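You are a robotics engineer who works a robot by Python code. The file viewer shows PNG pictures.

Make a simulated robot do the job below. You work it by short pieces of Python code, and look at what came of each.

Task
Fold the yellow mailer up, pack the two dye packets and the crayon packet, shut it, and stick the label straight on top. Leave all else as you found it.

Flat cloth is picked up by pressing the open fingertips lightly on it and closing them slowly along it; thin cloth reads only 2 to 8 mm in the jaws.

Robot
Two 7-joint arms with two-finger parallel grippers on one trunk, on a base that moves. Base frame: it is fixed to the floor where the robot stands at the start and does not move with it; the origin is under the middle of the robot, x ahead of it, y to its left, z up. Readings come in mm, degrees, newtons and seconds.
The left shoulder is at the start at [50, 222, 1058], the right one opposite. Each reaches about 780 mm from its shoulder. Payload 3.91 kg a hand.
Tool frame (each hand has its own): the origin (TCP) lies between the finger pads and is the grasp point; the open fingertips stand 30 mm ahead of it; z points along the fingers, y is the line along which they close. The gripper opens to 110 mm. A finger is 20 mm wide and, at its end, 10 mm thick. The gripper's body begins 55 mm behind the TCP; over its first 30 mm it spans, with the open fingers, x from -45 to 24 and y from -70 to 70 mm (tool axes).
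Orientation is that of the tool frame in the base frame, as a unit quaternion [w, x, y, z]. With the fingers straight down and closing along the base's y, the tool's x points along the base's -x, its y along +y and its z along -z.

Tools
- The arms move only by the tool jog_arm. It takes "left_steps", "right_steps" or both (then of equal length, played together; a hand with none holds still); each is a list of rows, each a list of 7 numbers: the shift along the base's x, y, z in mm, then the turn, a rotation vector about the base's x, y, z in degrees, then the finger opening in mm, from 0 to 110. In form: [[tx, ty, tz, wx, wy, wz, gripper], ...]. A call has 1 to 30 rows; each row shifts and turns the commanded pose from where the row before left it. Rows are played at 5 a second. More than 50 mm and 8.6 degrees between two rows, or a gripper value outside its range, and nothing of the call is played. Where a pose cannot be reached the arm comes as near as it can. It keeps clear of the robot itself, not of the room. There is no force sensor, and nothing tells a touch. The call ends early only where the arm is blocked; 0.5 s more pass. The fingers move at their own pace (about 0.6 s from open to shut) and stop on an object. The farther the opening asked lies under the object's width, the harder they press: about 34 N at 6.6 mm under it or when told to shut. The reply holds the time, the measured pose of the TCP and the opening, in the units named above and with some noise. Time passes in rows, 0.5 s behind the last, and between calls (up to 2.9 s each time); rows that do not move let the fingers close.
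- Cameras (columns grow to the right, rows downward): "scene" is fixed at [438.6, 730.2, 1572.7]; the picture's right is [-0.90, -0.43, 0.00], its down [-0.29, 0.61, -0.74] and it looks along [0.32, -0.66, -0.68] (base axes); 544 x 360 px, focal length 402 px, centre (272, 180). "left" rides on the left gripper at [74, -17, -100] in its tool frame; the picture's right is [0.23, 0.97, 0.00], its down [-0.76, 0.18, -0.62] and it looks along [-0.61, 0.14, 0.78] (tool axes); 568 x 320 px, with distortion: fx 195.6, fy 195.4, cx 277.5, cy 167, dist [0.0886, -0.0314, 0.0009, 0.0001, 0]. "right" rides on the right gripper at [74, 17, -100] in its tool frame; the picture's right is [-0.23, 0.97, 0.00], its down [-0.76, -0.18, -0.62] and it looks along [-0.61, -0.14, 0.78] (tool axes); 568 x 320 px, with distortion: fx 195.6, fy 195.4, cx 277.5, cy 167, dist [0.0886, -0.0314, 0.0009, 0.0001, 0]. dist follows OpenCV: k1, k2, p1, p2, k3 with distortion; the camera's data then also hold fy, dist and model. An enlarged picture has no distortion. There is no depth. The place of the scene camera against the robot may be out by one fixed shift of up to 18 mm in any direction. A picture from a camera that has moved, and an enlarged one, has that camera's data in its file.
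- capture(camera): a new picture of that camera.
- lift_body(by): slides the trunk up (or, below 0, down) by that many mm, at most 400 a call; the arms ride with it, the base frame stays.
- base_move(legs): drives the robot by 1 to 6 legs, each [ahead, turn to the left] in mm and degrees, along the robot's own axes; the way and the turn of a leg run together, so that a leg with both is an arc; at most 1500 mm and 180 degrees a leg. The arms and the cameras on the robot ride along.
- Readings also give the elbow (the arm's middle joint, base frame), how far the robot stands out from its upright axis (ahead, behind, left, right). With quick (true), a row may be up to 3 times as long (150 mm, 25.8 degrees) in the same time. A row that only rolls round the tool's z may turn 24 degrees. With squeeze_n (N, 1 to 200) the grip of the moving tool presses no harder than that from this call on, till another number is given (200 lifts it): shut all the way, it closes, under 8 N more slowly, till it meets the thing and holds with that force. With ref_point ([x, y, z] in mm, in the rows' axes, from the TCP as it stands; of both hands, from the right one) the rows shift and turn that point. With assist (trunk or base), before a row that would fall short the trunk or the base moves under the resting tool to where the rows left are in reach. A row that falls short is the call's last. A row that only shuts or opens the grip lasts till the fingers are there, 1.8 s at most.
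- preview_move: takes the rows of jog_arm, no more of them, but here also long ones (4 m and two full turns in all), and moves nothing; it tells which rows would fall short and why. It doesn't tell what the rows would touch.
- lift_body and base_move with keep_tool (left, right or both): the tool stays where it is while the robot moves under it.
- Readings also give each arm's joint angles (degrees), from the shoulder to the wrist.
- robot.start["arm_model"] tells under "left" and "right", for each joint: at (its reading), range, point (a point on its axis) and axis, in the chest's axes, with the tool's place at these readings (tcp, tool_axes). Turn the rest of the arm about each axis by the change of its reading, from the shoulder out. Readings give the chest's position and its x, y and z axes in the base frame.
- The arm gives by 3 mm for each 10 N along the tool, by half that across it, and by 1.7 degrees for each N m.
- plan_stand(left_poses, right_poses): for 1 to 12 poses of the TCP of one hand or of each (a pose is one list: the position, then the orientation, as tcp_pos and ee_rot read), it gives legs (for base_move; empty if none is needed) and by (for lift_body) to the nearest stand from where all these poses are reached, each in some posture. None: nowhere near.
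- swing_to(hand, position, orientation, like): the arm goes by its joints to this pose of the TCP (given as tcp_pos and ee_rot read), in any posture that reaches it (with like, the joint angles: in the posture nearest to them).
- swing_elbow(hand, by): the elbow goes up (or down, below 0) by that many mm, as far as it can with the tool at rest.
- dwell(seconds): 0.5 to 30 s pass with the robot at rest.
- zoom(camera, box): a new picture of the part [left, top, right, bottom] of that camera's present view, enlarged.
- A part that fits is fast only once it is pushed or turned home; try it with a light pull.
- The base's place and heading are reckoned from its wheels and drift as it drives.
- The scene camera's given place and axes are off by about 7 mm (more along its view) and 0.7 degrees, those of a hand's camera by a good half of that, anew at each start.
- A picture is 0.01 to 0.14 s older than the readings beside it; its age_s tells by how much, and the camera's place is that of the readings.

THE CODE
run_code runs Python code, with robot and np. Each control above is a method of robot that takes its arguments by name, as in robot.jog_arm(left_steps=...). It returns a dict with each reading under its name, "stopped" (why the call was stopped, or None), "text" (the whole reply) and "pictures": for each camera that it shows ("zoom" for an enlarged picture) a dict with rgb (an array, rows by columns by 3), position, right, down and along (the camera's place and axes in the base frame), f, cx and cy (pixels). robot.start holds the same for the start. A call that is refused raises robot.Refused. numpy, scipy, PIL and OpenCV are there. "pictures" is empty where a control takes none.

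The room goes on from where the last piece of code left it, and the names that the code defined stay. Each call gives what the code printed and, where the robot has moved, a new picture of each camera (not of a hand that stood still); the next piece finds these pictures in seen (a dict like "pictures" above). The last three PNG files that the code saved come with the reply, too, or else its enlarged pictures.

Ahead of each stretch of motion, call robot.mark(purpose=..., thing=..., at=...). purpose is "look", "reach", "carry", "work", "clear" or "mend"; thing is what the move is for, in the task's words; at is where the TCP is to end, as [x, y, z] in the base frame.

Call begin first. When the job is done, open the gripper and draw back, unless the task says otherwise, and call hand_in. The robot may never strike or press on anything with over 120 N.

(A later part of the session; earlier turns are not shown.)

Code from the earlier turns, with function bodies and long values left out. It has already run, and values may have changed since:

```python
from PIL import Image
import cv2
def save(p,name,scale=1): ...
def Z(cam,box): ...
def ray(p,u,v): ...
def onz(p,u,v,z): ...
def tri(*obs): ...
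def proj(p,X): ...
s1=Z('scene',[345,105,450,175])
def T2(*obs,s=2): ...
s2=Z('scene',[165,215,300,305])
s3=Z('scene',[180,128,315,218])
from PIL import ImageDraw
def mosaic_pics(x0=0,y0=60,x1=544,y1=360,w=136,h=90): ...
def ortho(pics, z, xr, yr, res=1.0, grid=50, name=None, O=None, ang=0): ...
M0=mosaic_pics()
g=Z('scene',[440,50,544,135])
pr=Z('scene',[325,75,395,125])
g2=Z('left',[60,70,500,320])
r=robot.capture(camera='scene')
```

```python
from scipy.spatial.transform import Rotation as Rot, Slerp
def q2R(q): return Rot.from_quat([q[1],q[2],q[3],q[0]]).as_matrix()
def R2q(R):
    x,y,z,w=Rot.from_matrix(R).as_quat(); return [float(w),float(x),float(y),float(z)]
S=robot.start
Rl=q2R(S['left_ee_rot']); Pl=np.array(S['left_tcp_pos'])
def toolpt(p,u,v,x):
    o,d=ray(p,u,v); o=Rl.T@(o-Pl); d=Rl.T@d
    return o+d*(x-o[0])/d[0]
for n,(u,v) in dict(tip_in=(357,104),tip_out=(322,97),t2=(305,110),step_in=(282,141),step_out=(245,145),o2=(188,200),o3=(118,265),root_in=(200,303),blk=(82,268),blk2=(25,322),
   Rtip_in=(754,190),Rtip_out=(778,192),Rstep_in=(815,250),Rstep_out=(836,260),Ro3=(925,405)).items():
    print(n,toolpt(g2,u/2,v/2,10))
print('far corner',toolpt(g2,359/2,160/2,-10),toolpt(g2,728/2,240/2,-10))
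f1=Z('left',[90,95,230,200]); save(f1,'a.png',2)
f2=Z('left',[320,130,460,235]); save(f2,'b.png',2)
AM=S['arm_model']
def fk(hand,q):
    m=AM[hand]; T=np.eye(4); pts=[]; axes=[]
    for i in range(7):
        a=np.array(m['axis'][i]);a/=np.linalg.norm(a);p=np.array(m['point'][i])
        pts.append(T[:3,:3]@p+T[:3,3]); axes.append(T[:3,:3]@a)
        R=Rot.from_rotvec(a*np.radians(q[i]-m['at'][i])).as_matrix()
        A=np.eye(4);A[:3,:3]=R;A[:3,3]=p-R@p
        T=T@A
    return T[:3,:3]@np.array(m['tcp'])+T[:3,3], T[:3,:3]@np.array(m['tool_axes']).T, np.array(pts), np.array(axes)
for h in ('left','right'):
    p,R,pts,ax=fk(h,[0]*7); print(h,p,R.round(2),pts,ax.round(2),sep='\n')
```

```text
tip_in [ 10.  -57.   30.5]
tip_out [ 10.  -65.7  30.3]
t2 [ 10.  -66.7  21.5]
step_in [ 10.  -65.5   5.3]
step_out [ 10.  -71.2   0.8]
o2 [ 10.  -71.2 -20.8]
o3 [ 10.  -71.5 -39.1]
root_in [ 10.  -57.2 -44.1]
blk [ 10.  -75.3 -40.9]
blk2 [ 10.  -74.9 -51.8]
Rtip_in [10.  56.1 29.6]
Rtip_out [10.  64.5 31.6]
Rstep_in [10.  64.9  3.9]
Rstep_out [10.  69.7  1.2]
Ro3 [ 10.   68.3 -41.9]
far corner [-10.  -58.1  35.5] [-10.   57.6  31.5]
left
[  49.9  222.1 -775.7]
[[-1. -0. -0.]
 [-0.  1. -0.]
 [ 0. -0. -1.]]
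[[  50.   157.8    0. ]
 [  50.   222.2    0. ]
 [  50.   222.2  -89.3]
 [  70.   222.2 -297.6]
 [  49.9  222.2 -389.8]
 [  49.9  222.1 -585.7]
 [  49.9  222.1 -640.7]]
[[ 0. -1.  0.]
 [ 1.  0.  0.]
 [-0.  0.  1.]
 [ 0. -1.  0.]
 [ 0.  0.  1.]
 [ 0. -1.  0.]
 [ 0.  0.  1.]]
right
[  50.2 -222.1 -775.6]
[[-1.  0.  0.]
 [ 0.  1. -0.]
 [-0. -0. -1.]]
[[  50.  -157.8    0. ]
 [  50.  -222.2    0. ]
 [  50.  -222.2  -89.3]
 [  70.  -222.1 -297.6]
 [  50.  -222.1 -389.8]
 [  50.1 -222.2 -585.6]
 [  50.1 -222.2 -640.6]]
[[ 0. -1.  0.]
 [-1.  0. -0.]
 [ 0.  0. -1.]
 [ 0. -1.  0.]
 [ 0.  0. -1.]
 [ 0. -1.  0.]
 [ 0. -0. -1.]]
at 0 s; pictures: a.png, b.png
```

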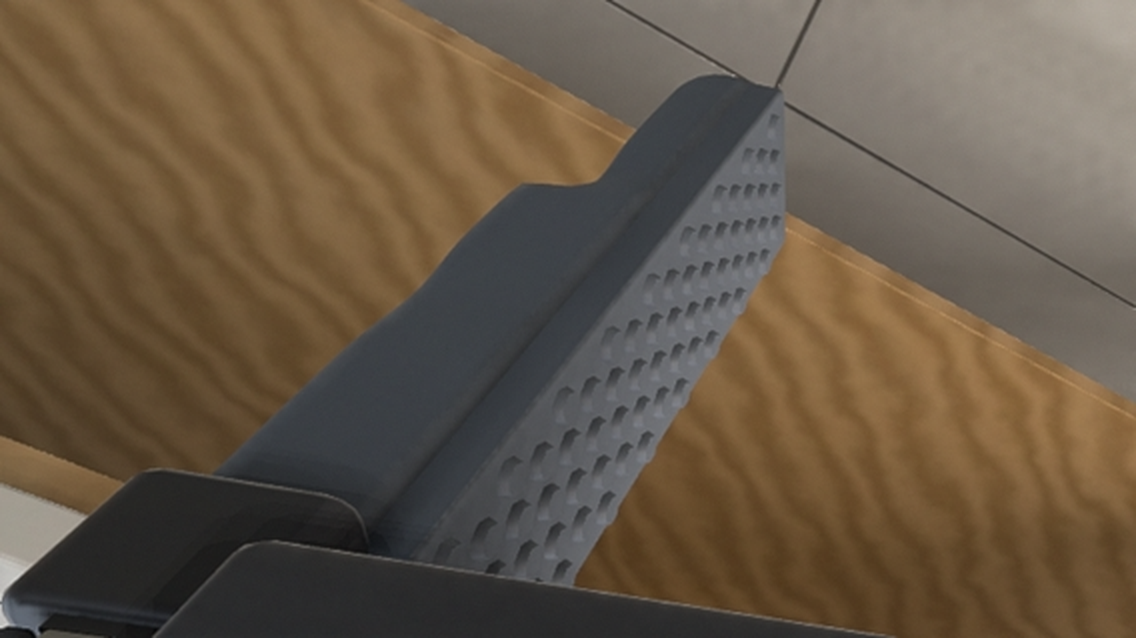

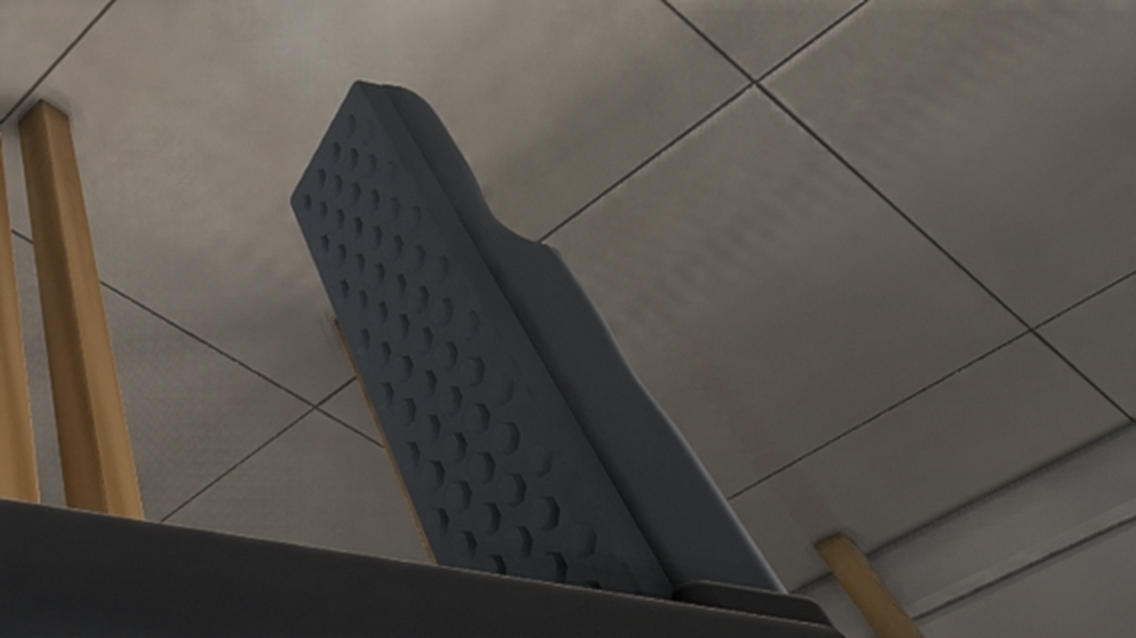

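```python
lib = r'''
import numpy as np
from scipy.spatial.transform import Rotation as Rot, Slerp
from scipy.optimize import least_squares
def Rz(a): return Rot.from_euler('z',a,degrees=True).as_matrix()
def Rx(a): return Rot.from_euler('x',a,degrees=True).as_matrix()
def Ry(a): return Rot.from_euler('y',a,degrees=True).as_matrix()
def H(R=np.eye(3),p=(0,0,0)):
    T=np.eye(4);T[:3,:3]=R;T[:3,3]=p;return T
def ap(T,P): return np.asarray(P,float)@T[:3,:3].T+T[:3,3]
def hinge(p,axis,a):
    R=Rot.from_rotvec(np.array(axis,float)*np.radians(a)).as_matrix();p=np.array(p,float)
    return H(R,p-R@p)
def unit(v): v=np.array(v,float); return v/np.linalg.norm(v)
def Rzx(z,x):
    z=unit(z);x=np.array(x,float);x=unit(x-z*(x@z));return np.stack([x,np.cross(z,x),z],1)
'''
exec(lib)
TANG=-22.2; ZT=811.0
TT=H(Rz(TANG))          # table frame -> base frame (z as is)
def boxT(X,Y,beta,z=None): return TT@H(Rz(beta),(X,Y,ZT+1.3 if z is None else z))
D=dict(a=76.5,b=117.,e=114.5,h=77.,hb=78.5,ear=72.5,ho=79.,sp=6.,hi=76.,lid=152.5,lw=108.,df=68.5,tk=74.)
def panels(ang,D=D):
    g=lambda k:ang.get(k,0.)
    a,b,e,h,hb=D['a'],D['b'],D['e'],D['h'],D['hb'];out={}
    def add(n,T,P): out[n]=(T,np.array([[p[0],p[1],0.] for p in P]))
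    add('base',np.eye(4),[(-a,-b),(a,-b),(a,b),(-a,b)])
    TF=hinge((-a,0,0),(0,1,0),g('F'));TB=hinge((a,0,0),(0,-1,0),g('B'))
    add('F',TF,[(-a,-e),(-a,e),(-a-h,e),(-a-h,-e)]);add('B',TB,[(a,-e),(a,e),(a+hb,e),(a+hb,-e)])
    for s,n in((1,'L'),(-1,'R')):
        E=e+D['ear']
        for k,T,m in(('F',TF,-1),('B',TB,1)):
            add('e'+k+n,T@hinge((0,s*e,0),(s,0,0),g('e'+k+n)),[(m*(a+3),s*e),(m*(a+3),s*(E-4)),(m*(a+7),s*E),(m*(a+60),s*E),(m*(a+72),s*(E-24)),(m*(a+75.5),s*e)])
        T1=hinge((0,s*b,0),(s,0,0),g('o'+n));v1=b+D['ho'];v2=v1+D['sp'];v3=v2+D['hi']
        add('o'+n,T1,[(-77.5,s*b),(77.5,s*b),(77.5,s*v1),(-77.5,s*v1)])
        i=g('i'+n)
        T2=T1@hinge((0,s*v1,0),(s,0,0),i/2);add('s'+n,T2,[(-74,s*v1),(74,s*v1),(74,s*v2),(-74,s*v2)])
        T3=T2@hinge((0,s*v2,0),(s,0,0),i/2);add('i'+n,T3,[(-73.5,s*v2),(73.5,s*v2),(71,s*v3),(-71,s*v3)])
    u1=a+hb;u2=u1+D['lid'];lw=D['lw']
    TL=TB@hinge((u1,0,0),(0,-1,0),g('lid'));add('lid',TL,[(u1,-lw),(u1,lw),(u2,lw),(u2,-lw)])
    for s,n in((1,'L'),(-1,'R')):
        df=D['df']
        add('d'+n,TL@hinge((0,s*lw,0),(s,0,0),g('d'+n)),[(u1+3,s*lw),(u1+7,s*(lw+17)),(u1+19,s*(lw+35)),(u1+38,s*(lw+51)),(u1+66,s*(lw+df)),(u1+120,s*(lw+df)),(u2-6,s*lw)])
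    tk=D['tk']
    add('tk',TL@hinge((u2,0,0),(0,-1,0),g('tk')),[(u2,-103.5),(u2,103.5),(u2+tk-16,103.5),(u2+tk-5,99),(u2+tk,88),(u2+tk,-88),(u2+tk-5,-99),(u2+tk-16,-103.5)])
    return out
def outlines(TB,ang): return {n:ap(TB@T,P) for n,(T,P) in panels(ang).items()}
# path test on the table picture
base_img=ortho(M0,813,(350,1250),(-350,1000),1.0,50,None,O=(0,0),ang=TANG)
def drawT(I,polys,col,xr=(350,1250),yr=(-350,1000),res=1.0):
    d=ImageDraw.Draw(I)
    for P in polys:
        Q=ap(np.linalg.inv(TT),P); pts=[((yr[1]-q[1])/res,(xr[1]-q[0])/res) for q in Q]
        d.line(pts+pts[:1],fill=col)
I=base_img.copy()
for (X,Y,b),c in [((754.7,421.4,33.8),'white'),((705,300,34),'cyan'),((625,255,48),'magenta'),((555,240,62),'red')]:
    drawT(I,outlines(boxT(X,Y,b),{}).values(),c)
drawT(I,outlines(boxT(575,340,15),{'B':90}).values(),'lime')
I.save('a.png')
# shelf
print(T2((S['pictures']['scene'],375,197),(S['pictures']['right'],236,86),s=1))
```

```text
(array([ 490. , -402.3,  472.5]), [68.2, 68.2])
at 0 s; pictures: a.png
```

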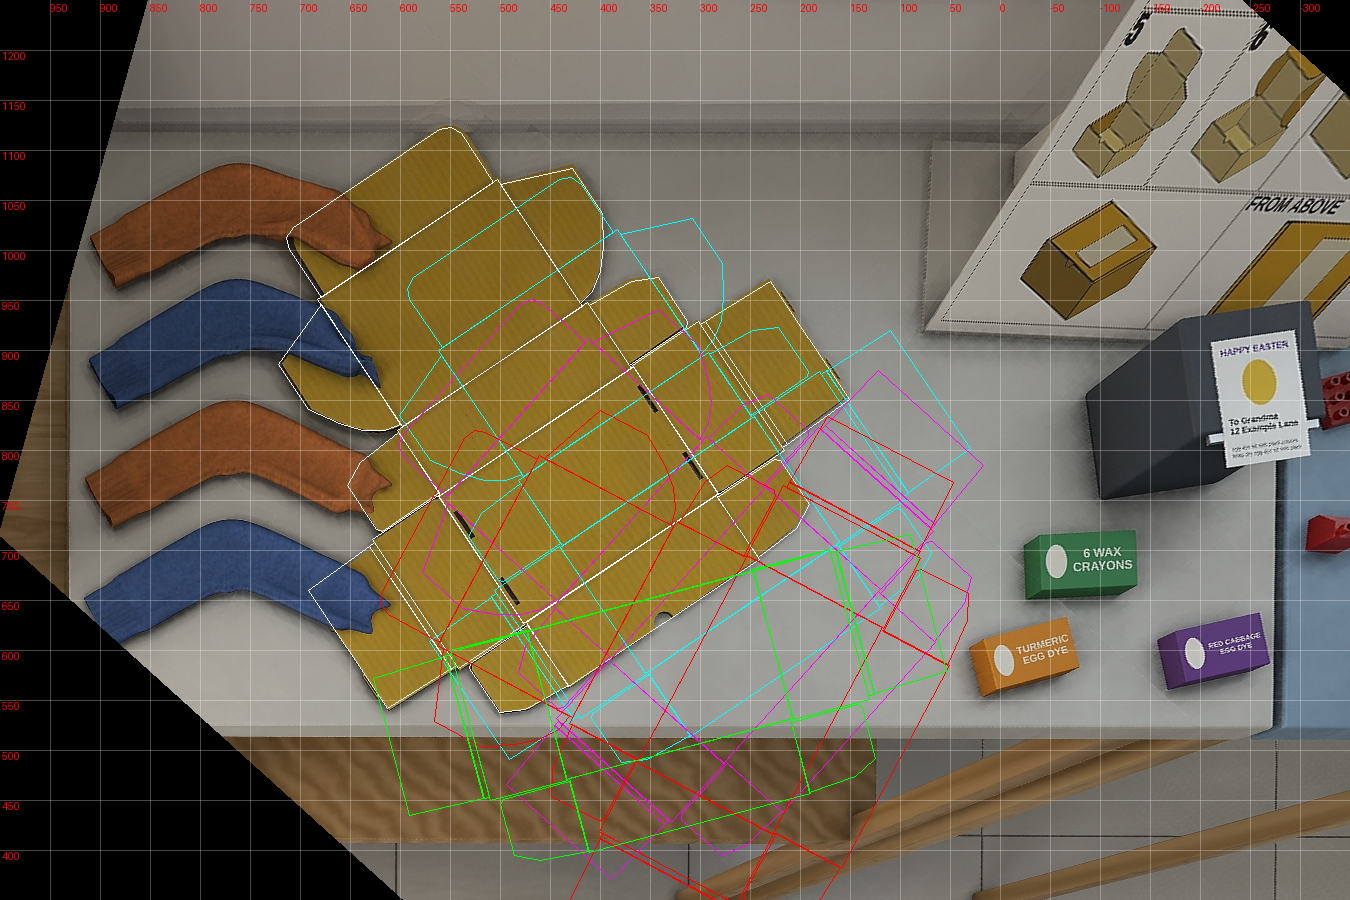

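```python
TTi=np.linalg.inv(TT)
def XZline(p,u,v):
    o,d=ray(p,u,v); o=ap(TTi,o); d=TTi[:3,:3]@d
    return o[[0,2]],d[[0,2]]
def XZ(a,b):
    (o1,d1),(o2,d2)=XZline(*a),XZline(*b)
    t=np.linalg.solve(np.stack([d1,-d2],1),o2-o1); return o1+t[0]*d1
sc=S['pictures']['scene'];rc=S['pictures']['right'];lc=S['pictures']['left']
print('shelf',XZ((sc,300,303),(rc,350,101)),XZ((sc,300,303),(lc,150,100)))
zs=Z('scene',[250,180,450,320]);save(zs,'a.png',2)
for tgt in ([250,100,830],[200,50,830],[150,0,830]):
    d=np.array(tgt)-Pl
    r=robot.preview_move(left_steps=[[*d,0,0,0,110]]); print(tgt,r['text'])
```

```text
shelf [417.9 821.6] [638.9 244.7]
[250, 100, 830] left hand would fall short: row 1 (row 1: joint 1, 2 at its end (1 is at the shoulder); short by 15.0 mm and 0.0 degrees; another posture of the arm reaches the last pose; with assist the robot looks for a place from which the rows are in reach)
[200, 50, 830] left hand would fall short: row 1 (row 1: joint 4 at its end (1 is at the shoulder); short by 207.0 mm and 0.0 degrees; another posture of the arm reaches the last pose; with assist the robot looks for a place from which the rows are in reach)
[150, 0, 830] left hand would fall short: row 1 (row 1: joint 4 at its end (1 is at the shoulder); short by 292.0 mm and 0.0 degrees; no clear posture reaches the last pose from here; it does with the base -100.0 mm ahead and 0.0 to the left; it does with the tool turned by [-11.0, 11.0, 0.0] degrees about the base axes; with assist the robot looks for a place from which the rows are in reach)
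at 0 s; pictures: scene, a.png
```

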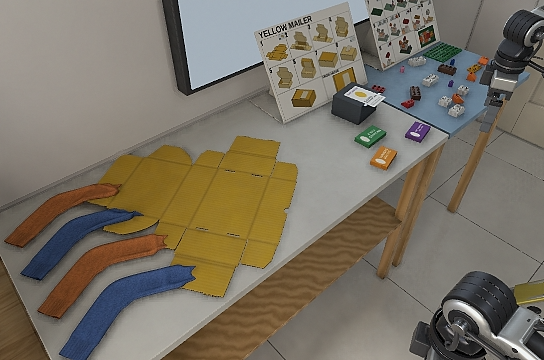

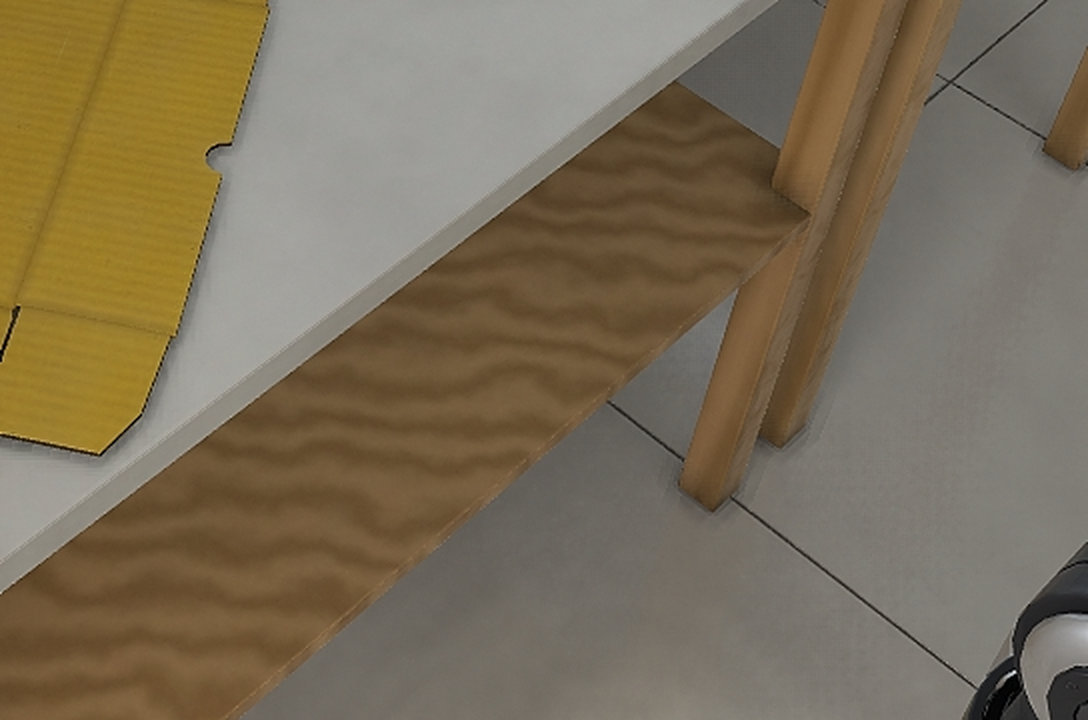

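```python
rng=np.random.default_rng(0)
def ik_all(hand,p,R,n=25,q0=None):
    m=AM[hand];lo,hi=np.array(m['range']).T;res=[]
    def f(q):
        pp,RR,_,_=fk(hand,q)
        return np.r_[pp-p,Rot.from_matrix(RR@R.T).as_rotvec()*300]
    for k in range(n):
        q=lo+(hi-lo)*rng.uniform(.1,.9,7) if (q0 is None or k>0) else np.clip(q0,lo+1,hi-1)
        r=least_squares(f,q,bounds=(lo,hi),max_nfev=60)
        if r.cost<1: res.append((float(np.min(np.minimum(r.x-lo,hi-r.x))),r.x))
    return res
# analytic-ish: sweep the elbow circle
def ik_sweep(hand,p,R,step=10):
    s=1 if hand=='left' else -1
    sh=np.array([50,s*222.2,0]); w=p-R[:,2]*190; d=np.linalg.norm(w-sh)
    L1=np.hypot(297.6,20);L2=np.hypot(288.1,20)
    c=(d*d-L1*L1-L2*L2)/(2*L1*L2)
    if abs(c)>1: return []
    q4=np.degrees(np.arccos(c)+np.arctan2(20,297.6)+np.arctan2(20,288.1))
    e0=np.array([20,0,-297.6]); R4=Rot.from_rotvec(np.array([0,-1,0])*np.radians(q4)).as_matrix()
    w0=e0+R4@np.array([-20,0,-288.1])
    n=(w-sh)/d
    A=Rot.align_vectors([n],[w0/np.linalg.norm(w0)])[0].as_matrix()
    lo,hi=np.array(AM[hand]['range']).T;out=[]
    R0=np.diag([-1.,1,-1])
    for psi in np.arange(0,360,step):
        Rs=Rot.from_rotvec(n*np.radians(psi)).as_matrix()@A
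        a,b,c3=Rot.from_matrix(Rs).as_euler('YXZ',degrees=True)
        for (a1,b1,c1) in((a,b,c3),(a+180,180-b,c3+180)):
            wr=lambda x:(x+180)%360-180
            q1,q2,q3=wr(-a1),wr(s*b1),wr(s*c1)
            Rw=(Rs@R4).T@R@R0.T
            x,y,z=Rot.from_matrix(Rw).as_euler('ZYZ',degrees=True)
            for (x1,y1,z1) in((x,y,z),(x+180,-y,z+180)):
                q=np.array([q1,q2,q3,q4,wr(s*x1),-y1,wr(s*z1)])
                mg=float(np.min(np.minimum(q-lo,hi-q)))
                if mg>0: out.append((mg,q,sh+Rs@e0))
    return out
import warnings; warnings.filterwarnings('ignore')
p,R,_,_=fk('right',S['right_joint angles']); o=ik_sweep('right',p,R); 
print(max(np.linalg.norm(fk('right',q)[0]-p)+np.abs(fk('right',q)[1]-R).max()*100 for _,q,_ in o))
def chestT(X,Y,head=0,z=1058): return TT@H(Rz(head),(X,Y,z))
def rep(name,hand,T,C):
    Tl=np.linalg.inv(C)@T; o=ik_sweep(hand,Tl[:3,3],Tl[:3,:3])
    s=1 if hand=='left' else -1
    o=[k for k in o if s*k[2][1]>200]
    w=Tl[:3,3]-190*Tl[:3,2]
    txt=f'{name:10s} wrist {w} '
    for sg in(1,-1):
        oo=[k for k in o if k[1][5]*sg>0]
        if oo:
            b=max(oo,key=lambda k:k[0]); txt+=f'| m{b[0]:.0f} {b[1].round(0)} '
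        else: txt+='| none '
    print(txt)
def tipT(TB,tip,z,x,tp=(0,0,30)):
    R=Rzx(z,x); return TB@H(R,np.array(tip,float)-R@np.array(tp,float))
sn=lambda a:np.sin(np.radians(a)); cs=lambda a:np.cos(np.radians(a))
def press(TB,u,v,tilt,w=1.3): return tipT(TB,(u,v,w),(sn(tilt),0,-cs(tilt)),(-1,0,0),(10 if tilt>0 else 0,0,30))
for (Xr,Yr,hd,zc) in[(140,290,0,1058),(150,260,10,1120)]:
    C=chestT(Xr,Yr,hd,zc);print('---',Xr,Yr,hd,zc)
    B0=boxT(754.7,421.4,33.8);B1=boxT(555,240,62);B2=boxT(575,340,15)
    rep('R start','right',press(B0,5,-55,35),C)
    rep('R B1','right',press(B1,5,-55,35),C)
    rep('R B2','right',press(B2,5,-55,0),C)
    for sx in(1,-1):
        rep(f'L under{sx}','left',tipT(B1,(120,105,-14),(0,-1,0),(sx,0,0)),C)
        rep(f'L 120 {sx}','left',tipT(B1,(55,90,57),(-.4,-.85,-.45),(sx,0,0)),C)
        rep(f'L fr {sx}','left',tipT(B2,(-135,95,-14),(.5,-1,0),(sx,0,0)),C)
        rep(f'L ear {sx}','left',tipT(B2,(-90,165,40),(0,-cs(30),-sn(30)),(sx,0,0)),C)
        rep(f'L roll {sx}','left',tipT(B2,(0,100,20),(0,0,-1),(sx,0,0)),C)
```

```text
0.24244685718511164
--- 140 290 0 1058
R start    wrist [551.4  22.8 -58.5] | none | none 
R B1       wrist [ 410.5 -175.6  -58.5] | m12 [  30.   10.  -17.  110. -137.  103.  155.] | m34 [  90.   46. -102.  110.   84.  -44.    4.] 
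R B2       wrist [454.1  -1.8 -24.4] | m34 [  99.   11. -106.   84.  -80.   77. -124.] | m34 [  99.   11. -106.   84.  100.  -77.   56.] 
L under1   wrist [ 184.4  208.5 -259.7] | m16 [-35.  -0.  -3. 128. -98.  26.   7.] | m16 [-30.  26. -18. 128. -43.  -1. -36.] 
L 120 1    wrist [242.5 199.7 -93.7] | none | none 
L fr 1     wrist [ 134.   271.4 -259.7] | m13 [-46.   1.  11. 131. -79.  56.  -4.] | m13 [-47.  36.  -7. 131. 140. -24. 147.] 
L ear 1    wrist [256.  370.1 -95.7] | m11 [ -8.  22.  27. 133. -88. 103.  41.] | m11 [  -8.   22.   27.  133.   92. -103. -139.] 
L roll 1   wrist [409.1 146.6  -5.7] | m34 [ 106.   40. -111.  110.  -82.   76.   82.] | m34 [ 106.   40. -111.  110.   98.  -76.  -98.] 
L under-1  wrist [ 184.4  208.5 -259.7] | m16 [-30.  26. -18. 128. 137.   1. -36.] | m16 [-35.  -0.  -3. 128.  82. -26.   7.] 
L 120 -1   wrist [242.5 199.7 -93.7] | none | none 
L fr -1    wrist [ 134.   271.4 -259.7] | m13 [-47.  36.  -7. 131. -40.  24. 147.] | m13 [-46.   1.  11. 131. 101. -56.  -4.] 
L ear -1   wrist [256.  370.1 -95.7] | m11 [  -8.   22.   27.  133.  -88.  103. -139.] | m11 [  -8.   22.   27.  133.   92. -103.   41.] 
L roll -1  wrist [409.1 146.6  -5.7] | m34 [ 106.   40. -111.  110.  -82.   76.  -98.] | m34 [ 106.   40. -111.  110.   98.  -76.   82.] 
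--- 150 260 10 1120
R start    wrist [ 542.3  -42.  -120.5] | m29 [  86.    6. -110.   55. -103.   41. -143.] | m30 [ 77.   7. -91.  55.  62. -49.  33.] 
R B1       wrist [ 369.1 -212.9 -120.5] | m19 [  96.   51. -122.  117. -117.   31. -153.] | m27 [  84.   54. -107.  117.   64.  -38.   21.] 
R B2       wrist [442.2 -49.4 -86.4] | m39 [  87.   21. -103.   92.  -93.   76. -113.] | m39 [  87.   21. -103.   92.   87.  -76.   67.] 
L under1   wrist [ 213.2  204.6 -321.7] | m32 [-25.  15. -15. 112. -65.  20. -19.] | m32 [  -6.   43.  -48.  112. -114.  -21.   49.] 
L 120 1    wrist [ 268.9  185.8 -155.7] | m11 [ -10.   -3.   -7.  133. -133.   81.   55.] | m11 [ -10.   -3.   -7.  133.   47.  -81. -125.] 
L fr 1     wrist [ 174.5  275.3 -321.7] | m29 [-36.  11.   3. 115. -72.  57. -13.] | m29 [  16.   65.  -84.  115. -133.  -37.   74.] 
L ear 1    wrist [ 311.8  351.3 -157.7] | m25 [ -7.  37.   6. 119. -85.  85.  26.] | m18 [  -6.   28.   11.  119.   91.  -93. -154.] 
L roll 1   wrist [423.7 104.6 -67.7] | m40 [  94.   31. -107.  103.  -90.   74.   76.] | m40 [  94.   31. -107.  103.   90.  -74. -104.] 
L under-1  wrist [ 213.2  204.6 -321.7] | m32 [-19.  30. -29. 112.   2.  10. 104.] | m32 [-25.  15. -15. 112. 115. -20. -19.] 
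L 120 -1   wrist [ 268.9  185.8 -155.7] | m11 [ -10.   -3.   -7.  133. -133.   81. -125.] | m11 [-10.  -3.  -7. 133.  47. -81.  55.] 
L fr -1    wrist [ 174.5  275.3 -321.7] | m29 [-30.  43. -23. 115. -27.  31. 136.] | m29 [-36.  11.   3. 115. 108. -57. -13.] 
L ear -1   wrist [ 311.8  351.3 -157.7] | m18 [  -6.   28.   11.  119.  -89.   93. -154.] | m25 [ -7.  37.   6. 119.  95. -85.  26.] 
L roll -1  wrist [423.7 104.6 -67.7] | m40 [  94.   31. -107.  103.  -90.   74. -104.] | m40 [  94.   31. -107.  103.   90.  -74.   76.]
at 0 s; pictures: none, as the robot has not moved
```

```python
def fork(TB,theta,rho,gam,g,rc=48,vt=110,m=1,s=1,gap=0.):
    # lower finger of an open hand under wall m (+1 back,-1 front), from side s
    er=np.array([m*cs(theta),0,sn(theta)]);en=np.array([-m*sn(theta),0,cs(theta)]);V=np.array([0,s,0.])
    dl=theta-rho
    z=unit(-V*cs(gam)-er*sn(gam)); dn=-(en*cs(dl)+er*sn(dl)); dn=unit(dn-z*(dn@z))
    y=dn*s; x=np.cross(y,z)
    R=np.stack([x,y,z],1)
    c=np.array([m*D['a'],0,0])+er*rc+V*vt-en*(1.3+gap)
    return TB@H(R,c-R@np.array([10*m,s*g/2,30]))
B0=boxT(754.7,421.4,33.8);B1=boxT(555,240,62);B2=boxT(575,340,15);B3=boxT(575,370,-12);B4=boxT(640,330,0)
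groups={
'drag':[('right',press(B0,5,-55,35)),('right',press(B1,5,-55,35))],
'back':[('right',press(B1,5,-55,35)),('left',fork(B1,0,0,0,100,vt=200)),('left',fork(B1,0,0,0,100)),('left',fork(B1,60,25,5,100)),('left',fork(B1,120,50,15,100))],
'leftside':[('right',press(B2,5,-55,0)),('left',tipT(B2,(-135,95,-14),(.5,-1,0),(-1,0,0))),('left',tipT(B2,(-90,165,40),(0,-cs(30),-sn(30)),(-1,0,0))),('left',tipT(B2,(90,165,40),(0,-cs(30),-sn(30)),(-1,0,0))),('left',tipT(B2,(-40,260,-10),(0,-cs(40),-sn(40)),(-1,0,0))),('left',tipT(B2,(0,100,20),(0,0,-1),(-1,0,0))),('left',tipT(B2,(0,100,140),(0,0,-1),(-1,0,0)))],
'rightside':[('left',tipT(B3,(0,114,30),(0,0,-1),(-1,0,0))),('right',tipT(B3,(-90,-165,40),(0,cs(30),-sn(30)),(-1,0,0))),('right',tipT(B3,(90,-165,40),(0,cs(30),-sn(30)),(-1,0,0))),('right',tipT(B3,(-40,-260,-10),(0,cs(40),-sn(40)),(-1,0,0))),('right',tipT(B3,(0,-100,20),(0,0,-1),(-1,0,0))),('right',tipT(B3,(0,-100,140),(0,0,-1),(-1,0,0)))],
'pack':[('right',tipT(TT,(595,-205,813),(0,0,-1),(-1,0,0))),('right',tipT(TT,(680,-75,813),(0,0,-1),(-1,0,0))),('right',tipT(B4,(0,0,4),(0,0,-1),(-1,0,0)))],
'label':[('right',tipT(TT,(720,-175,885),(1,0,0),(0,1,0))),('right',tipT(B4,(-40,0,90),(1,0,-.3),(0,1,0)))]}
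def marg(hand,T,C,sg=-1):
    Tl=np.linalg.inv(C)@T; o=ik_sweep(hand,Tl[:3,3],Tl[:3,:3],15); s=1 if hand=='left' else -1
    o=[k[0] for k in o if s*k[2][1]>200 and (sg==0 or k[1][5]*sg>0) and k[1][3]>25]
    return max(o) if o else -1
import time;t0=time.time()
for (Xr,Yr,hd) in[(150,260,10),(140,220,22),(150,280,0),(130,260,12),(150,200,15)]:
  for zc in(1100,1170,1230):
    C=chestT(Xr,Yr,hd,zc)
    print(Xr,Yr,hd,zc,{k:int(min(marg(h,T,C,0 if k=='label' else -1) for h,T in v)) for k,v in groups.items()})
print(time.time()-t0)
```

```text
150 260 10 1100 {'drag': 25, 'back': 1, 'leftside': 22, 'rightside': 0, 'pack': 32, 'label': 22}
150 260 10 1170 {'drag': 27, 'back': 12, 'leftside': 31, 'rightside': 11, 'pack': 32, 'label': 25}
150 260 10 1230 {'drag': -1, 'back': 24, 'leftside': 36, 'rightside': 22, 'pack': 29, 'label': 30}
140 220 22 1100 {'drag': 19, 'back': 5, 'leftside': 32, 'rightside': -1, 'pack': 32, 'label': 15}
140 220 22 1170 {'drag': 26, 'back': 16, 'leftside': 29, 'rightside': 7, 'pack': 40, 'label': 25}
140 220 22 1230 {'drag': 34, 'back': 27, 'leftside': -1, 'rightside': 18, 'pack': 39, 'label': 27}
150 280 0 1100 {'drag': -1, 'back': -1, 'leftside': 14, 'rightside': 7, 'pack': -1, 'label': 21}
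150 280 0 1170 {'drag': -1, 'back': 11, 'leftside': 23, 'rightside': 17, 'pack': -1, 'label': 26}
150 280 0 1230 {'drag': -1, 'back': 22, 'leftside': 30, 'rightside': 27, 'pack': -1, 'label': 28}
130 260 12 1100 {'drag': 28, 'back': 4, 'leftside': 27, 'rightside': 2, 'pack': 33, 'label': 23}
130 260 12 1170 {'drag': 27, 'back': 15, 'leftside': 33, 'rightside': 13, 'pack': 33, 'label': 27}
130 260 12 1230 {'drag': -1, 'back': 27, 'leftside': 34, 'rightside': 23, 'pack': 30, 'label': 32}
150 200 15 1100 {'drag': 25, 'back': -1, 'leftside': 30, 'rightside': -1, 'pack': 30, 'label': 4}
150 200 15 1170 {'drag': 22, 'back': 11, 'leftside': 32, 'rightside': 9, 'pack': 28, 'label': 20}
150 200 15 1230 {'drag': -1, 'back': 22, 'leftside': 26, 'rightside': 20, 'pack': 24, 'label': 23}
4.110615253448486
at 0 s; pictures: none, as the robot has not moved
```

```python
C=chestT(145,240,16,1198)
print({k:int(min(marg(h,T,C,0 if k=='label' else -1) for h,T in v)) for k,v in groups.items()})
goal=ap(TT,(145,240,0))[:2]-np.array([3.6,3.0])*0; a=np.degrees(np.arctan2(goal[1],goal[0])); dist=np.linalg.norm(goal)
print(goal,a,dist)
Tp=press(B0,5,-55,35)
robot.mark(purpose='reach',thing='yellow mailer',at=Tp[:3,3].tolist())
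r=robot.lift_body(by=140)
r=robot.base_move(legs=[[0,float(a)],[float(dist),0],[0,float(TANG+16-a)]])
print(r['text']); last=r
```

```text
{'drag': 31, 'back': 19, 'leftside': 33, 'rightside': 14, 'pack': 36, 'label': 26}
[224.9 167.4] 36.66102756302115 280.40149785619906
t: 8.0
left_tcp_pos: [599.7, 555.9, 1108.1]
left_ee_rot: [0.0, 0.046, 0.999, -0.001]
left_gripper_width: 110.0
left_joint angles: [3.0, 99.9, 9.6, 111.3, 103.9, -98.0, 22.9]
left_elbow: [339.7, 674.7, 1251.6]
right_tcp_pos: [534.1, -90.6, 1188.2]
right_ee_rot: [0.0, 0.046, 0.999, 0.0]
right_gripper_width: 109.9
right_joint angles: [-20.1, 131.0, 44.0, 118.2, -48.6, 85.7, -130.5]
right_elbow: [315.0, -279.8, 1387.0]
trunk travel left (down, up): [-440.0, 43.0]
robot x, y, heading: [230.5, 165.4, -5.2]
stands out: [382.0, 293.0, 579.0, 510.0]
chest position: [224.8, 166.4, 1197.3]
chest axes: [[0.9957, -0.0928, 0.0], [0.0928, 0.9957, -0.0002], [0.0, 0.0002, 1.0]]
at 8 s; pictures: scene, right, left
```

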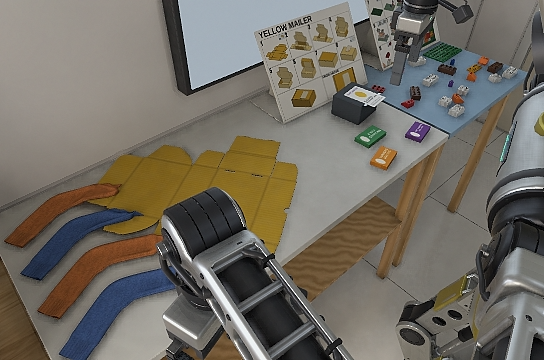

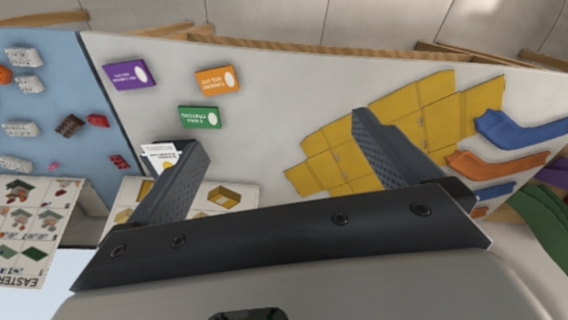

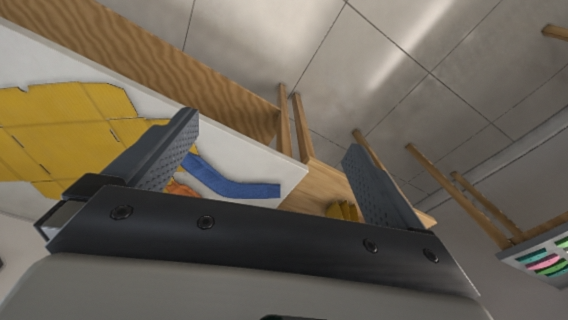

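```python
def overlay(p,polys,name=None,s=2,col=(255,0,0),I=None):
    if I is None: I=Image.fromarray(p['rgb'].astype(np.uint8)).resize((p['rgb'].shape[1]*s,p['rgb'].shape[0]*s),Image.LANCZOS)
    d=ImageDraw.Draw(I)
    for P in polys:
        P=np.asarray(P,float);Q=np.concatenate([np.linspace(P[i],P[(i+1)%len(P)],8) for i in range(len(P))])
        if np.any((Q-p['position'])@p['along']<5): continue
        uv=proj(p,Q)*s; d.line([tuple(x) for x in uv],fill=col)
    if name: I.save(name)
    return I
st1=last
rA=Z('right',[275,55,520,200]); lA=Z('left',[0,70,200,200]); rB=Z('right',[95,50,265,150])
overlay(rA,outlines(B0,{}).values(),'a.png'); overlay(lA,outlines(B0,{}).values(),'b.png'); save(rB,'c.png',2)
```

```text
at 8 s; pictures: a.png, b.png, c.png
```

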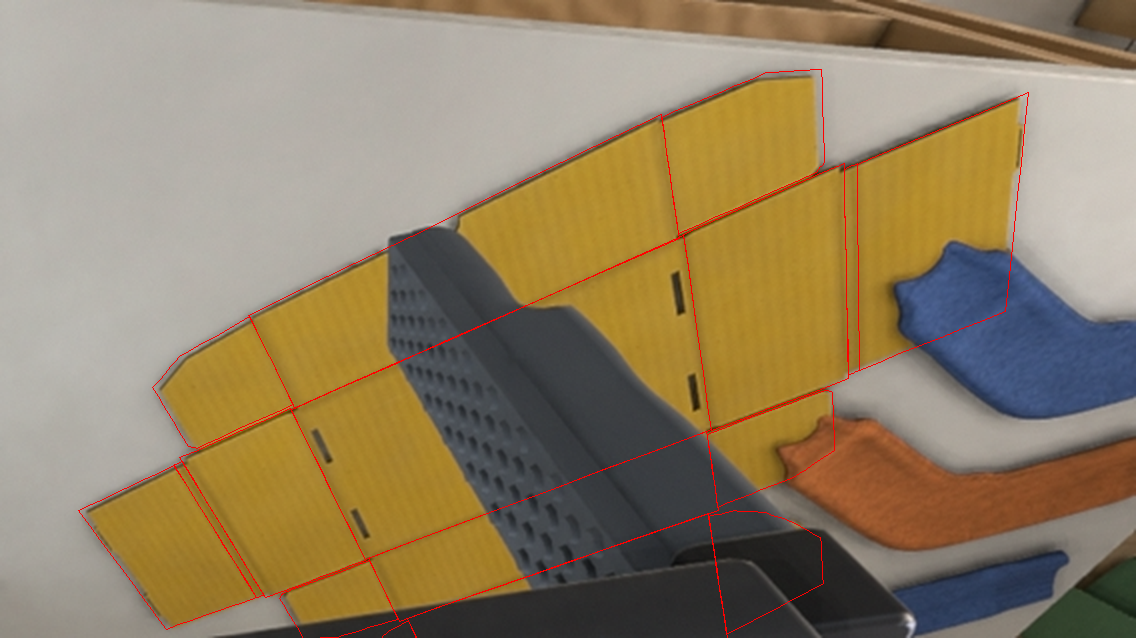

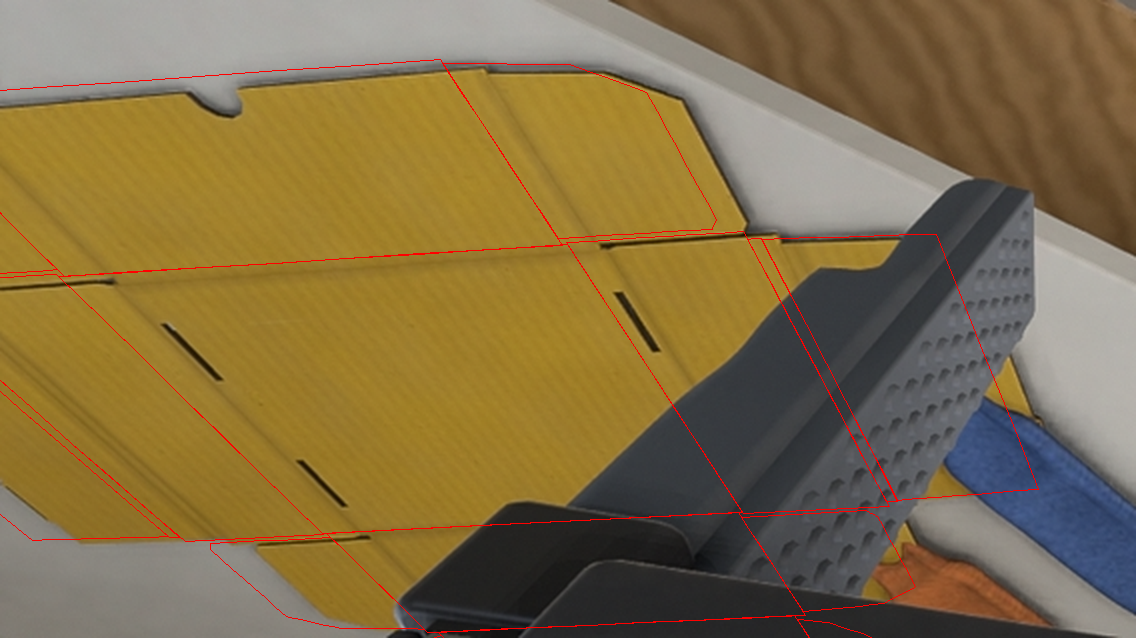

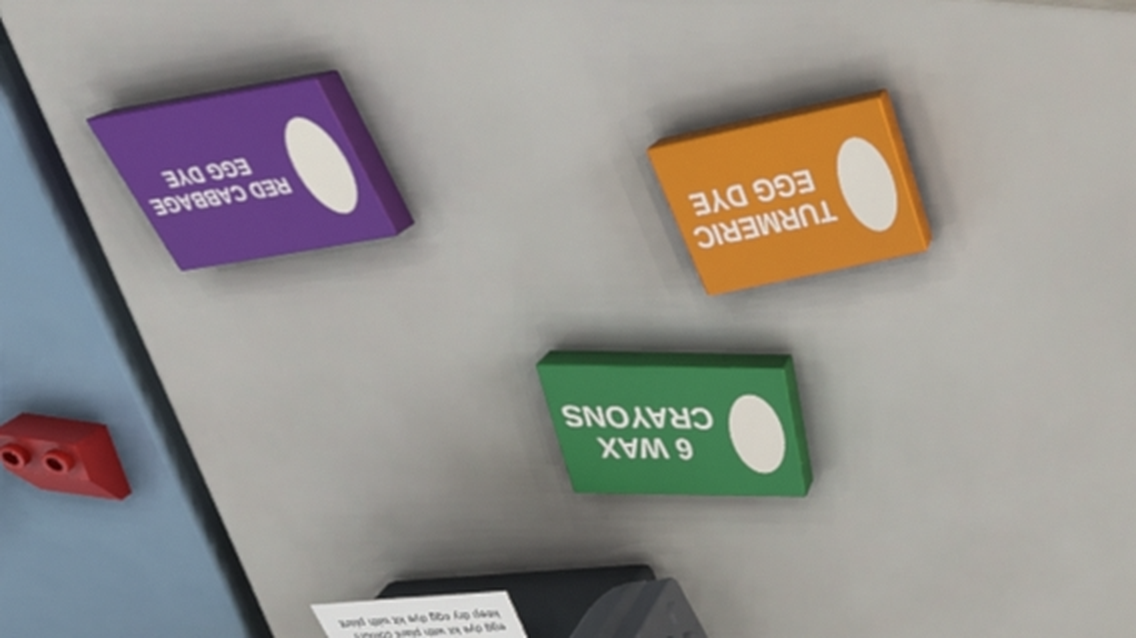

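```python
def corr(p,e):
    q=dict(p);R=np.stack([p['right'],p['down'],p['along']],1)
    u_,_,vt=np.linalg.svd(R);R=u_@vt
    q['position']=np.array(p['position'])+R@e[:3]
    R2=R@Rot.from_rotvec(np.radians(e[3:6])).as_matrix()
    q['right'],q['down'],q['along']=R2.T
    return q
def toolT(r,h): return H(q2R(r[h+'_ee_rot']),r[h+'_tcp_pos'])
f3=Z('right',[150,125,230,200]); f4=Z('right',[335,95,415,170])
save(f3,'a.png',2); save(f4,'b.png',2)
sA=Z('scene',[200,130,310,203]); save(sA,'c.png',2)
```

```text
at 8 s; pictures: a.png, b.png, c.png
```

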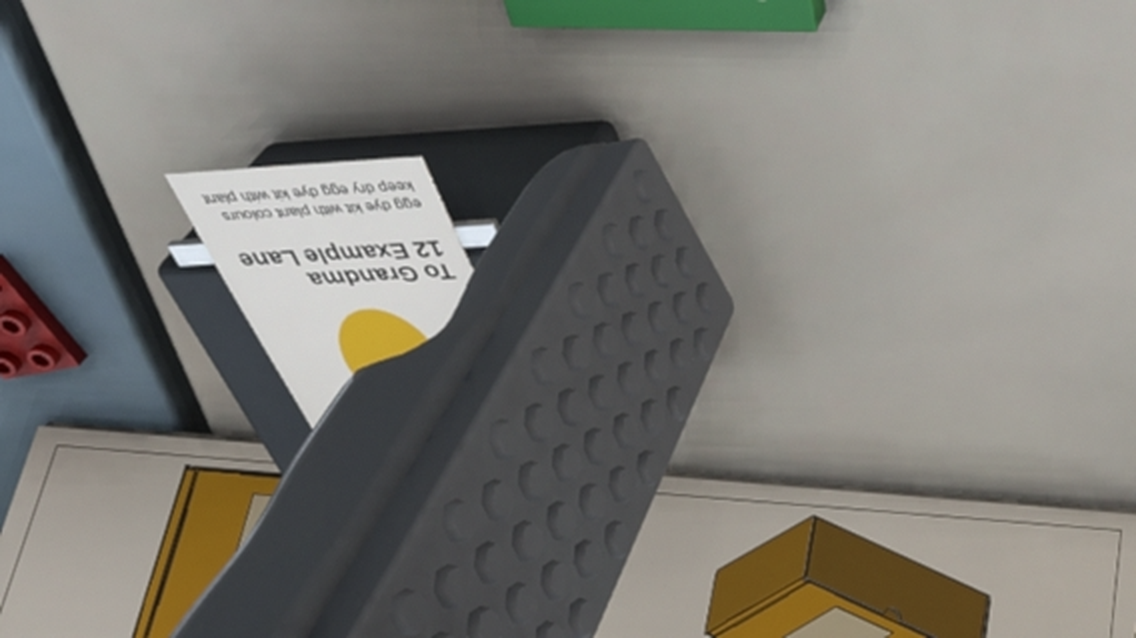

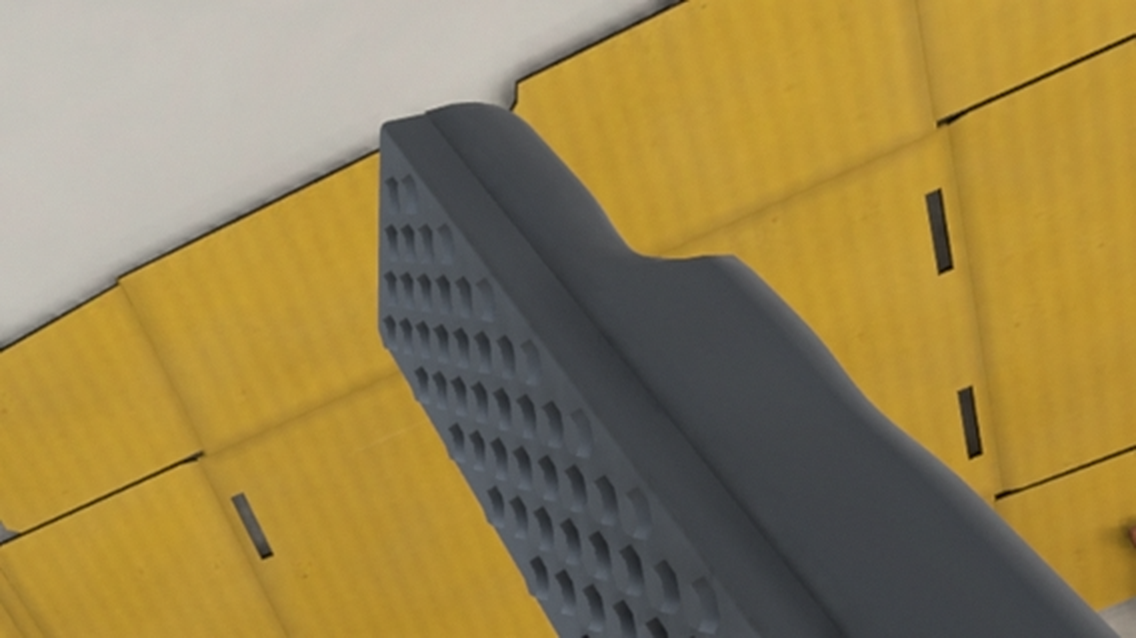

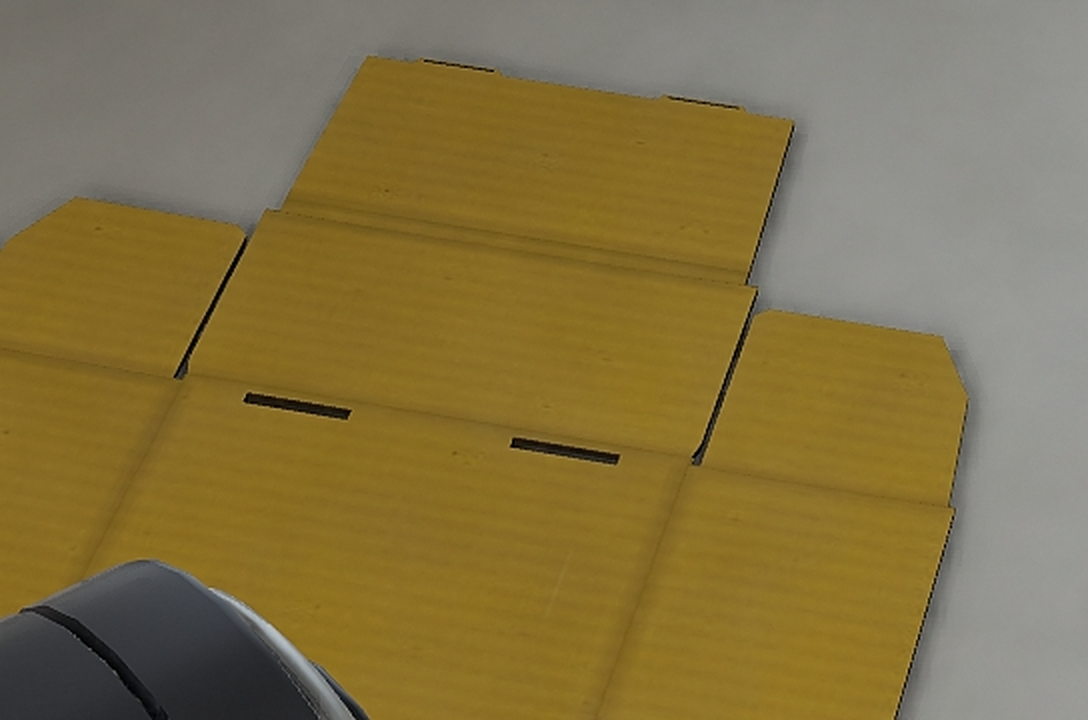

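```python
OB={
'sBL1':[('s',s2,253,104),('r',rA,697,410),('r',f4,976,457)],
'sBL0':[('s',s2,350,121),('r',rA,691,375),('r',f4,965,388)],
'sFL0':[('s',s2,501,152),('r',rA,681,314),('r',f4,945,272),('l',lA,657,351)],
'sFL1':[('s',s2,601,170),('r',rA,675,272),('r',f4,934,190),('l',lA,618,292)],
'sBR1':[('s',s3,362,339),('r',rA,367,538),('l',lA,344,505)],
'sBR0':[('s',s3,446,352),('r',rA,355,510),('l',lA,299,460)],
'sFR0':[('s',s3,578,375),('r',rA,329,462),('r',f4,267,557),('l',lA,219,379)],
'sFR1':[('s',s3,665,388),('r',rA,315,430),('r',f4,238,495),('l',lA,165,324)],
'sFwL':[('s',s2,912,243),('r',rA,661,119),('l',lA,485,70)],
'sFwR':[('s',s3,936,429),('r',f4,119,280)],
'siLF':[('s',s2,470,655),('r',rA,1018,99)],
'siRF':[('s',s3,806,114),('r',rA,89,512)],
'siRB':[('s',s3,461,63),('r',rA,168,626),('l',lA,80,542)],
'seFL':[('s',s2,795,426),('l',lA,683,100),('r',rA,811,78)],
'oA':[('s',s1,543,478),('r',rB,649,151)],'oB':[('s',s1,437,638),('r',rB,880,97)],'oC':[('s',s1,264,573),('r',rB,926,250)],'oD':[('s',s1,379,419),('r',rB,709,294)],
'gA':[('s',s1,432,277),('r',rB,538,364)],'gB':[('s',s1,252,412),('r',rB,785,369)],'gC':[('s',s1,105,334),('r',rB,807,495)],'gD':[('s',s1,287,207),('r',rB,574,491)],
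'pA':[('s',s1,886,221),('r',rB,88,120)],'pB':[('s',s1,786,355),('r',rB,318,78)],'pC':[('s',s1,627,296),('r',rB,396,235)],'pD':[('s',s1,729,168),('r',rB,182,270)],
'lL':[('s',pr,750,464),('r',f3,423,157)],'lR':[('s',pr,916,322),('r',f3,166,174)]}
TIP=[('l',f1,781,89,1,-1,toolT(S,'left')),('l',f1,786,238,-1,-1,toolT(S,'left')),('l',f2,358,81,1,1,toolT(S,'left')),('l',f2,291,200,-1,1,toolT(S,'left')),
 ('r',f3,640,138,1,-1,toolT(st1,'right')),('r',f3,735,307,-1,-1,toolT(st1,'right')),('r',f4,383,123,1,1,toolT(st1,'right')),('r',f4,379,335,-1,1,toolT(st1,'right'))]
names=list(OB)
X0=np.array([T2(*[o[1:] for o in OB[n]])[0] for n in names])
def unpack(x): return {'s':x[0:6],'r':x[6:12],'l':x[12:18]},x[18:21],x[21:25],x[25:].reshape(-1,3)
def res(x):
    E,tp,zz,X=unpack(x);r=[]
    for n,P in zip(names,X):
        for c,p,u,v in OB[n]: r+=list((proj(corr(p,E[c]),P)*2-(u,v))/1.5)
        if n[0] in'sogp': r.append((P[2]-zz['sogp'.index(n[0])])/(0.3 if n[1] in 'BF' and n[2:3]!='w' or n[0]!='s' else 0.8))
    for c,p,u,v,sx,sy,T in TIP: r+=list((proj(corr(p,E[c]),ap(T,(sx*tp[0],sy*tp[1],tp[2])))*2-(u,v))/4)
    r+=list(E['s']/[12,12,15,.7,.7,.7])+list(E['r']/[2.5,2.5,3,.4,.4,.4])+list(E['l']/[2.5,2.5,3,.4,.4,.4])+list((tp-[10,55,30])/[1,.6,.7])
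    return np.array(r)
x0=np.r_[np.zeros(18),10,55,30,820,835,835,835,X0.ravel()]
sol=least_squares(res,x0);E,tp,zz,X=unpack(sol.x)
np.set_printoptions(precision=2)
print(sol.cost,len(sol.fun));print(E,tp,zz)
cov=np.linalg.inv(sol.jac.T@sol.jac);print(np.sqrt(np.diag(cov))[:25])
PT=dict(zip(names,X))
for n in names: print(n,PT[n])
print(np.abs(sol.fun).max(), sol.fun[-37:])
```

```text
20.665304898745315 205
{'s': array([-11.89,   4.75,  -2.48,  -0.21,   0.04,  -0.19]), 'r': array([ 2.2 , -0.91,  2.11, -0.25,  0.19, -0.24]), 'l': array([ 0.29,  0.7 ,  2.79,  0.09, -0.08, -0.25])} [ 9.66 55.58 29.77] [802.16 814.32 814.63 814.09]
[2.79 3.02 2.77 0.15 0.16 0.12 0.43 0.62 1.35 0.16 0.14 0.09 0.38 0.75 1.38 0.23 0.1  0.13 0.18 0.48 0.67 2.04 1.91 2.04 2.38]
sBL1 [899.91 233.73 802.19]
sBL0 [868.85 226.7  802.29]
sFL0 [820.57 216.13 802.08]
sFL1 [789.28 209.5  802.28]
sBR1 [947.14  15.02 802.15]
sBR0 [916.41   8.55 802.25]
sFR0 [867.93  -2.34 802.07]
sFR1 [837.23  -8.61 802.2 ]
sFwL [692.52 193.05 802.41]
sFwR [742.22 -32.77 801.65]
siLF [740.1  369.52 802.  ]
siRF [ 858.9  -174.62  802.65]
siRB [ 997.68 -147.15  801.47]
seFL [694.99 265.67 801.22]
oA [ 517.45 -274.4   814.38]
oB [ 527.37 -190.61  814.29]
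oC [ 578.52 -197.29  814.23]
oD [ 567.53 -280.89  814.38]
gA [ 570.81 -357.52  814.74]
gB [ 602.19 -267.91  814.59]
gC [ 653.01 -285.88  814.59]
gD [ 621.37 -375.71  814.61]
pA [ 449.57 -451.1   814.16]
pB [ 463.96 -367.03  814.07]
pC [ 514.22 -376.48  814.04]
pD [ 499.93 -459.61  814.11]
lL [ 628.96 -384.61  875.46]
lR [ 610.62 -458.43  875.99]
1.3843464797685858 [ 0.64 -0.11 -0.24  0.35 -0.29 -0.37 -0.17  0.19  0.25  0.31 -0.14  0.34 -0.31 -0.15  0.34 -0.46 -0.99  0.4  -0.17 -0.3   0.05 -0.26  0.88 -0.36
  0.7  -0.63  0.48 -0.6   0.12  0.28  0.93  0.22 -0.21 -0.62 -0.34  0.96 -0.32]
at 8 s; pictures: none, as the robot has not moved
```

```python
EC={'scene':E['s'].copy(),'right':E['r'].copy(),'left':E['l'].copy()}
M0c=[corr(p,EC['scene']) for p in M0]
sl=[PT[k] for k in names[:8]];c0=np.mean(sl,0)
vl=np.mean(sl[:4],0)-np.mean(sl[4:],0); ang0=np.degrees(np.arctan2(vl[1],vl[0]))-90
print(c0,ang0,np.linalg.norm(vl))
ortho(M0c,802.2,(-180,430),(-310,330),0.5,50,'b.png',O=c0[:2],ang=ang0)
ortho(M0c,800,(450,1250),(-350,1000),1.0,50,'a.png',O=(0,0),ang=-22.2);
```

```text
[868.41 112.33 802.19] 12.279122653623446 223.4691671002714
at 8 s; pictures: b.png, a.png
```

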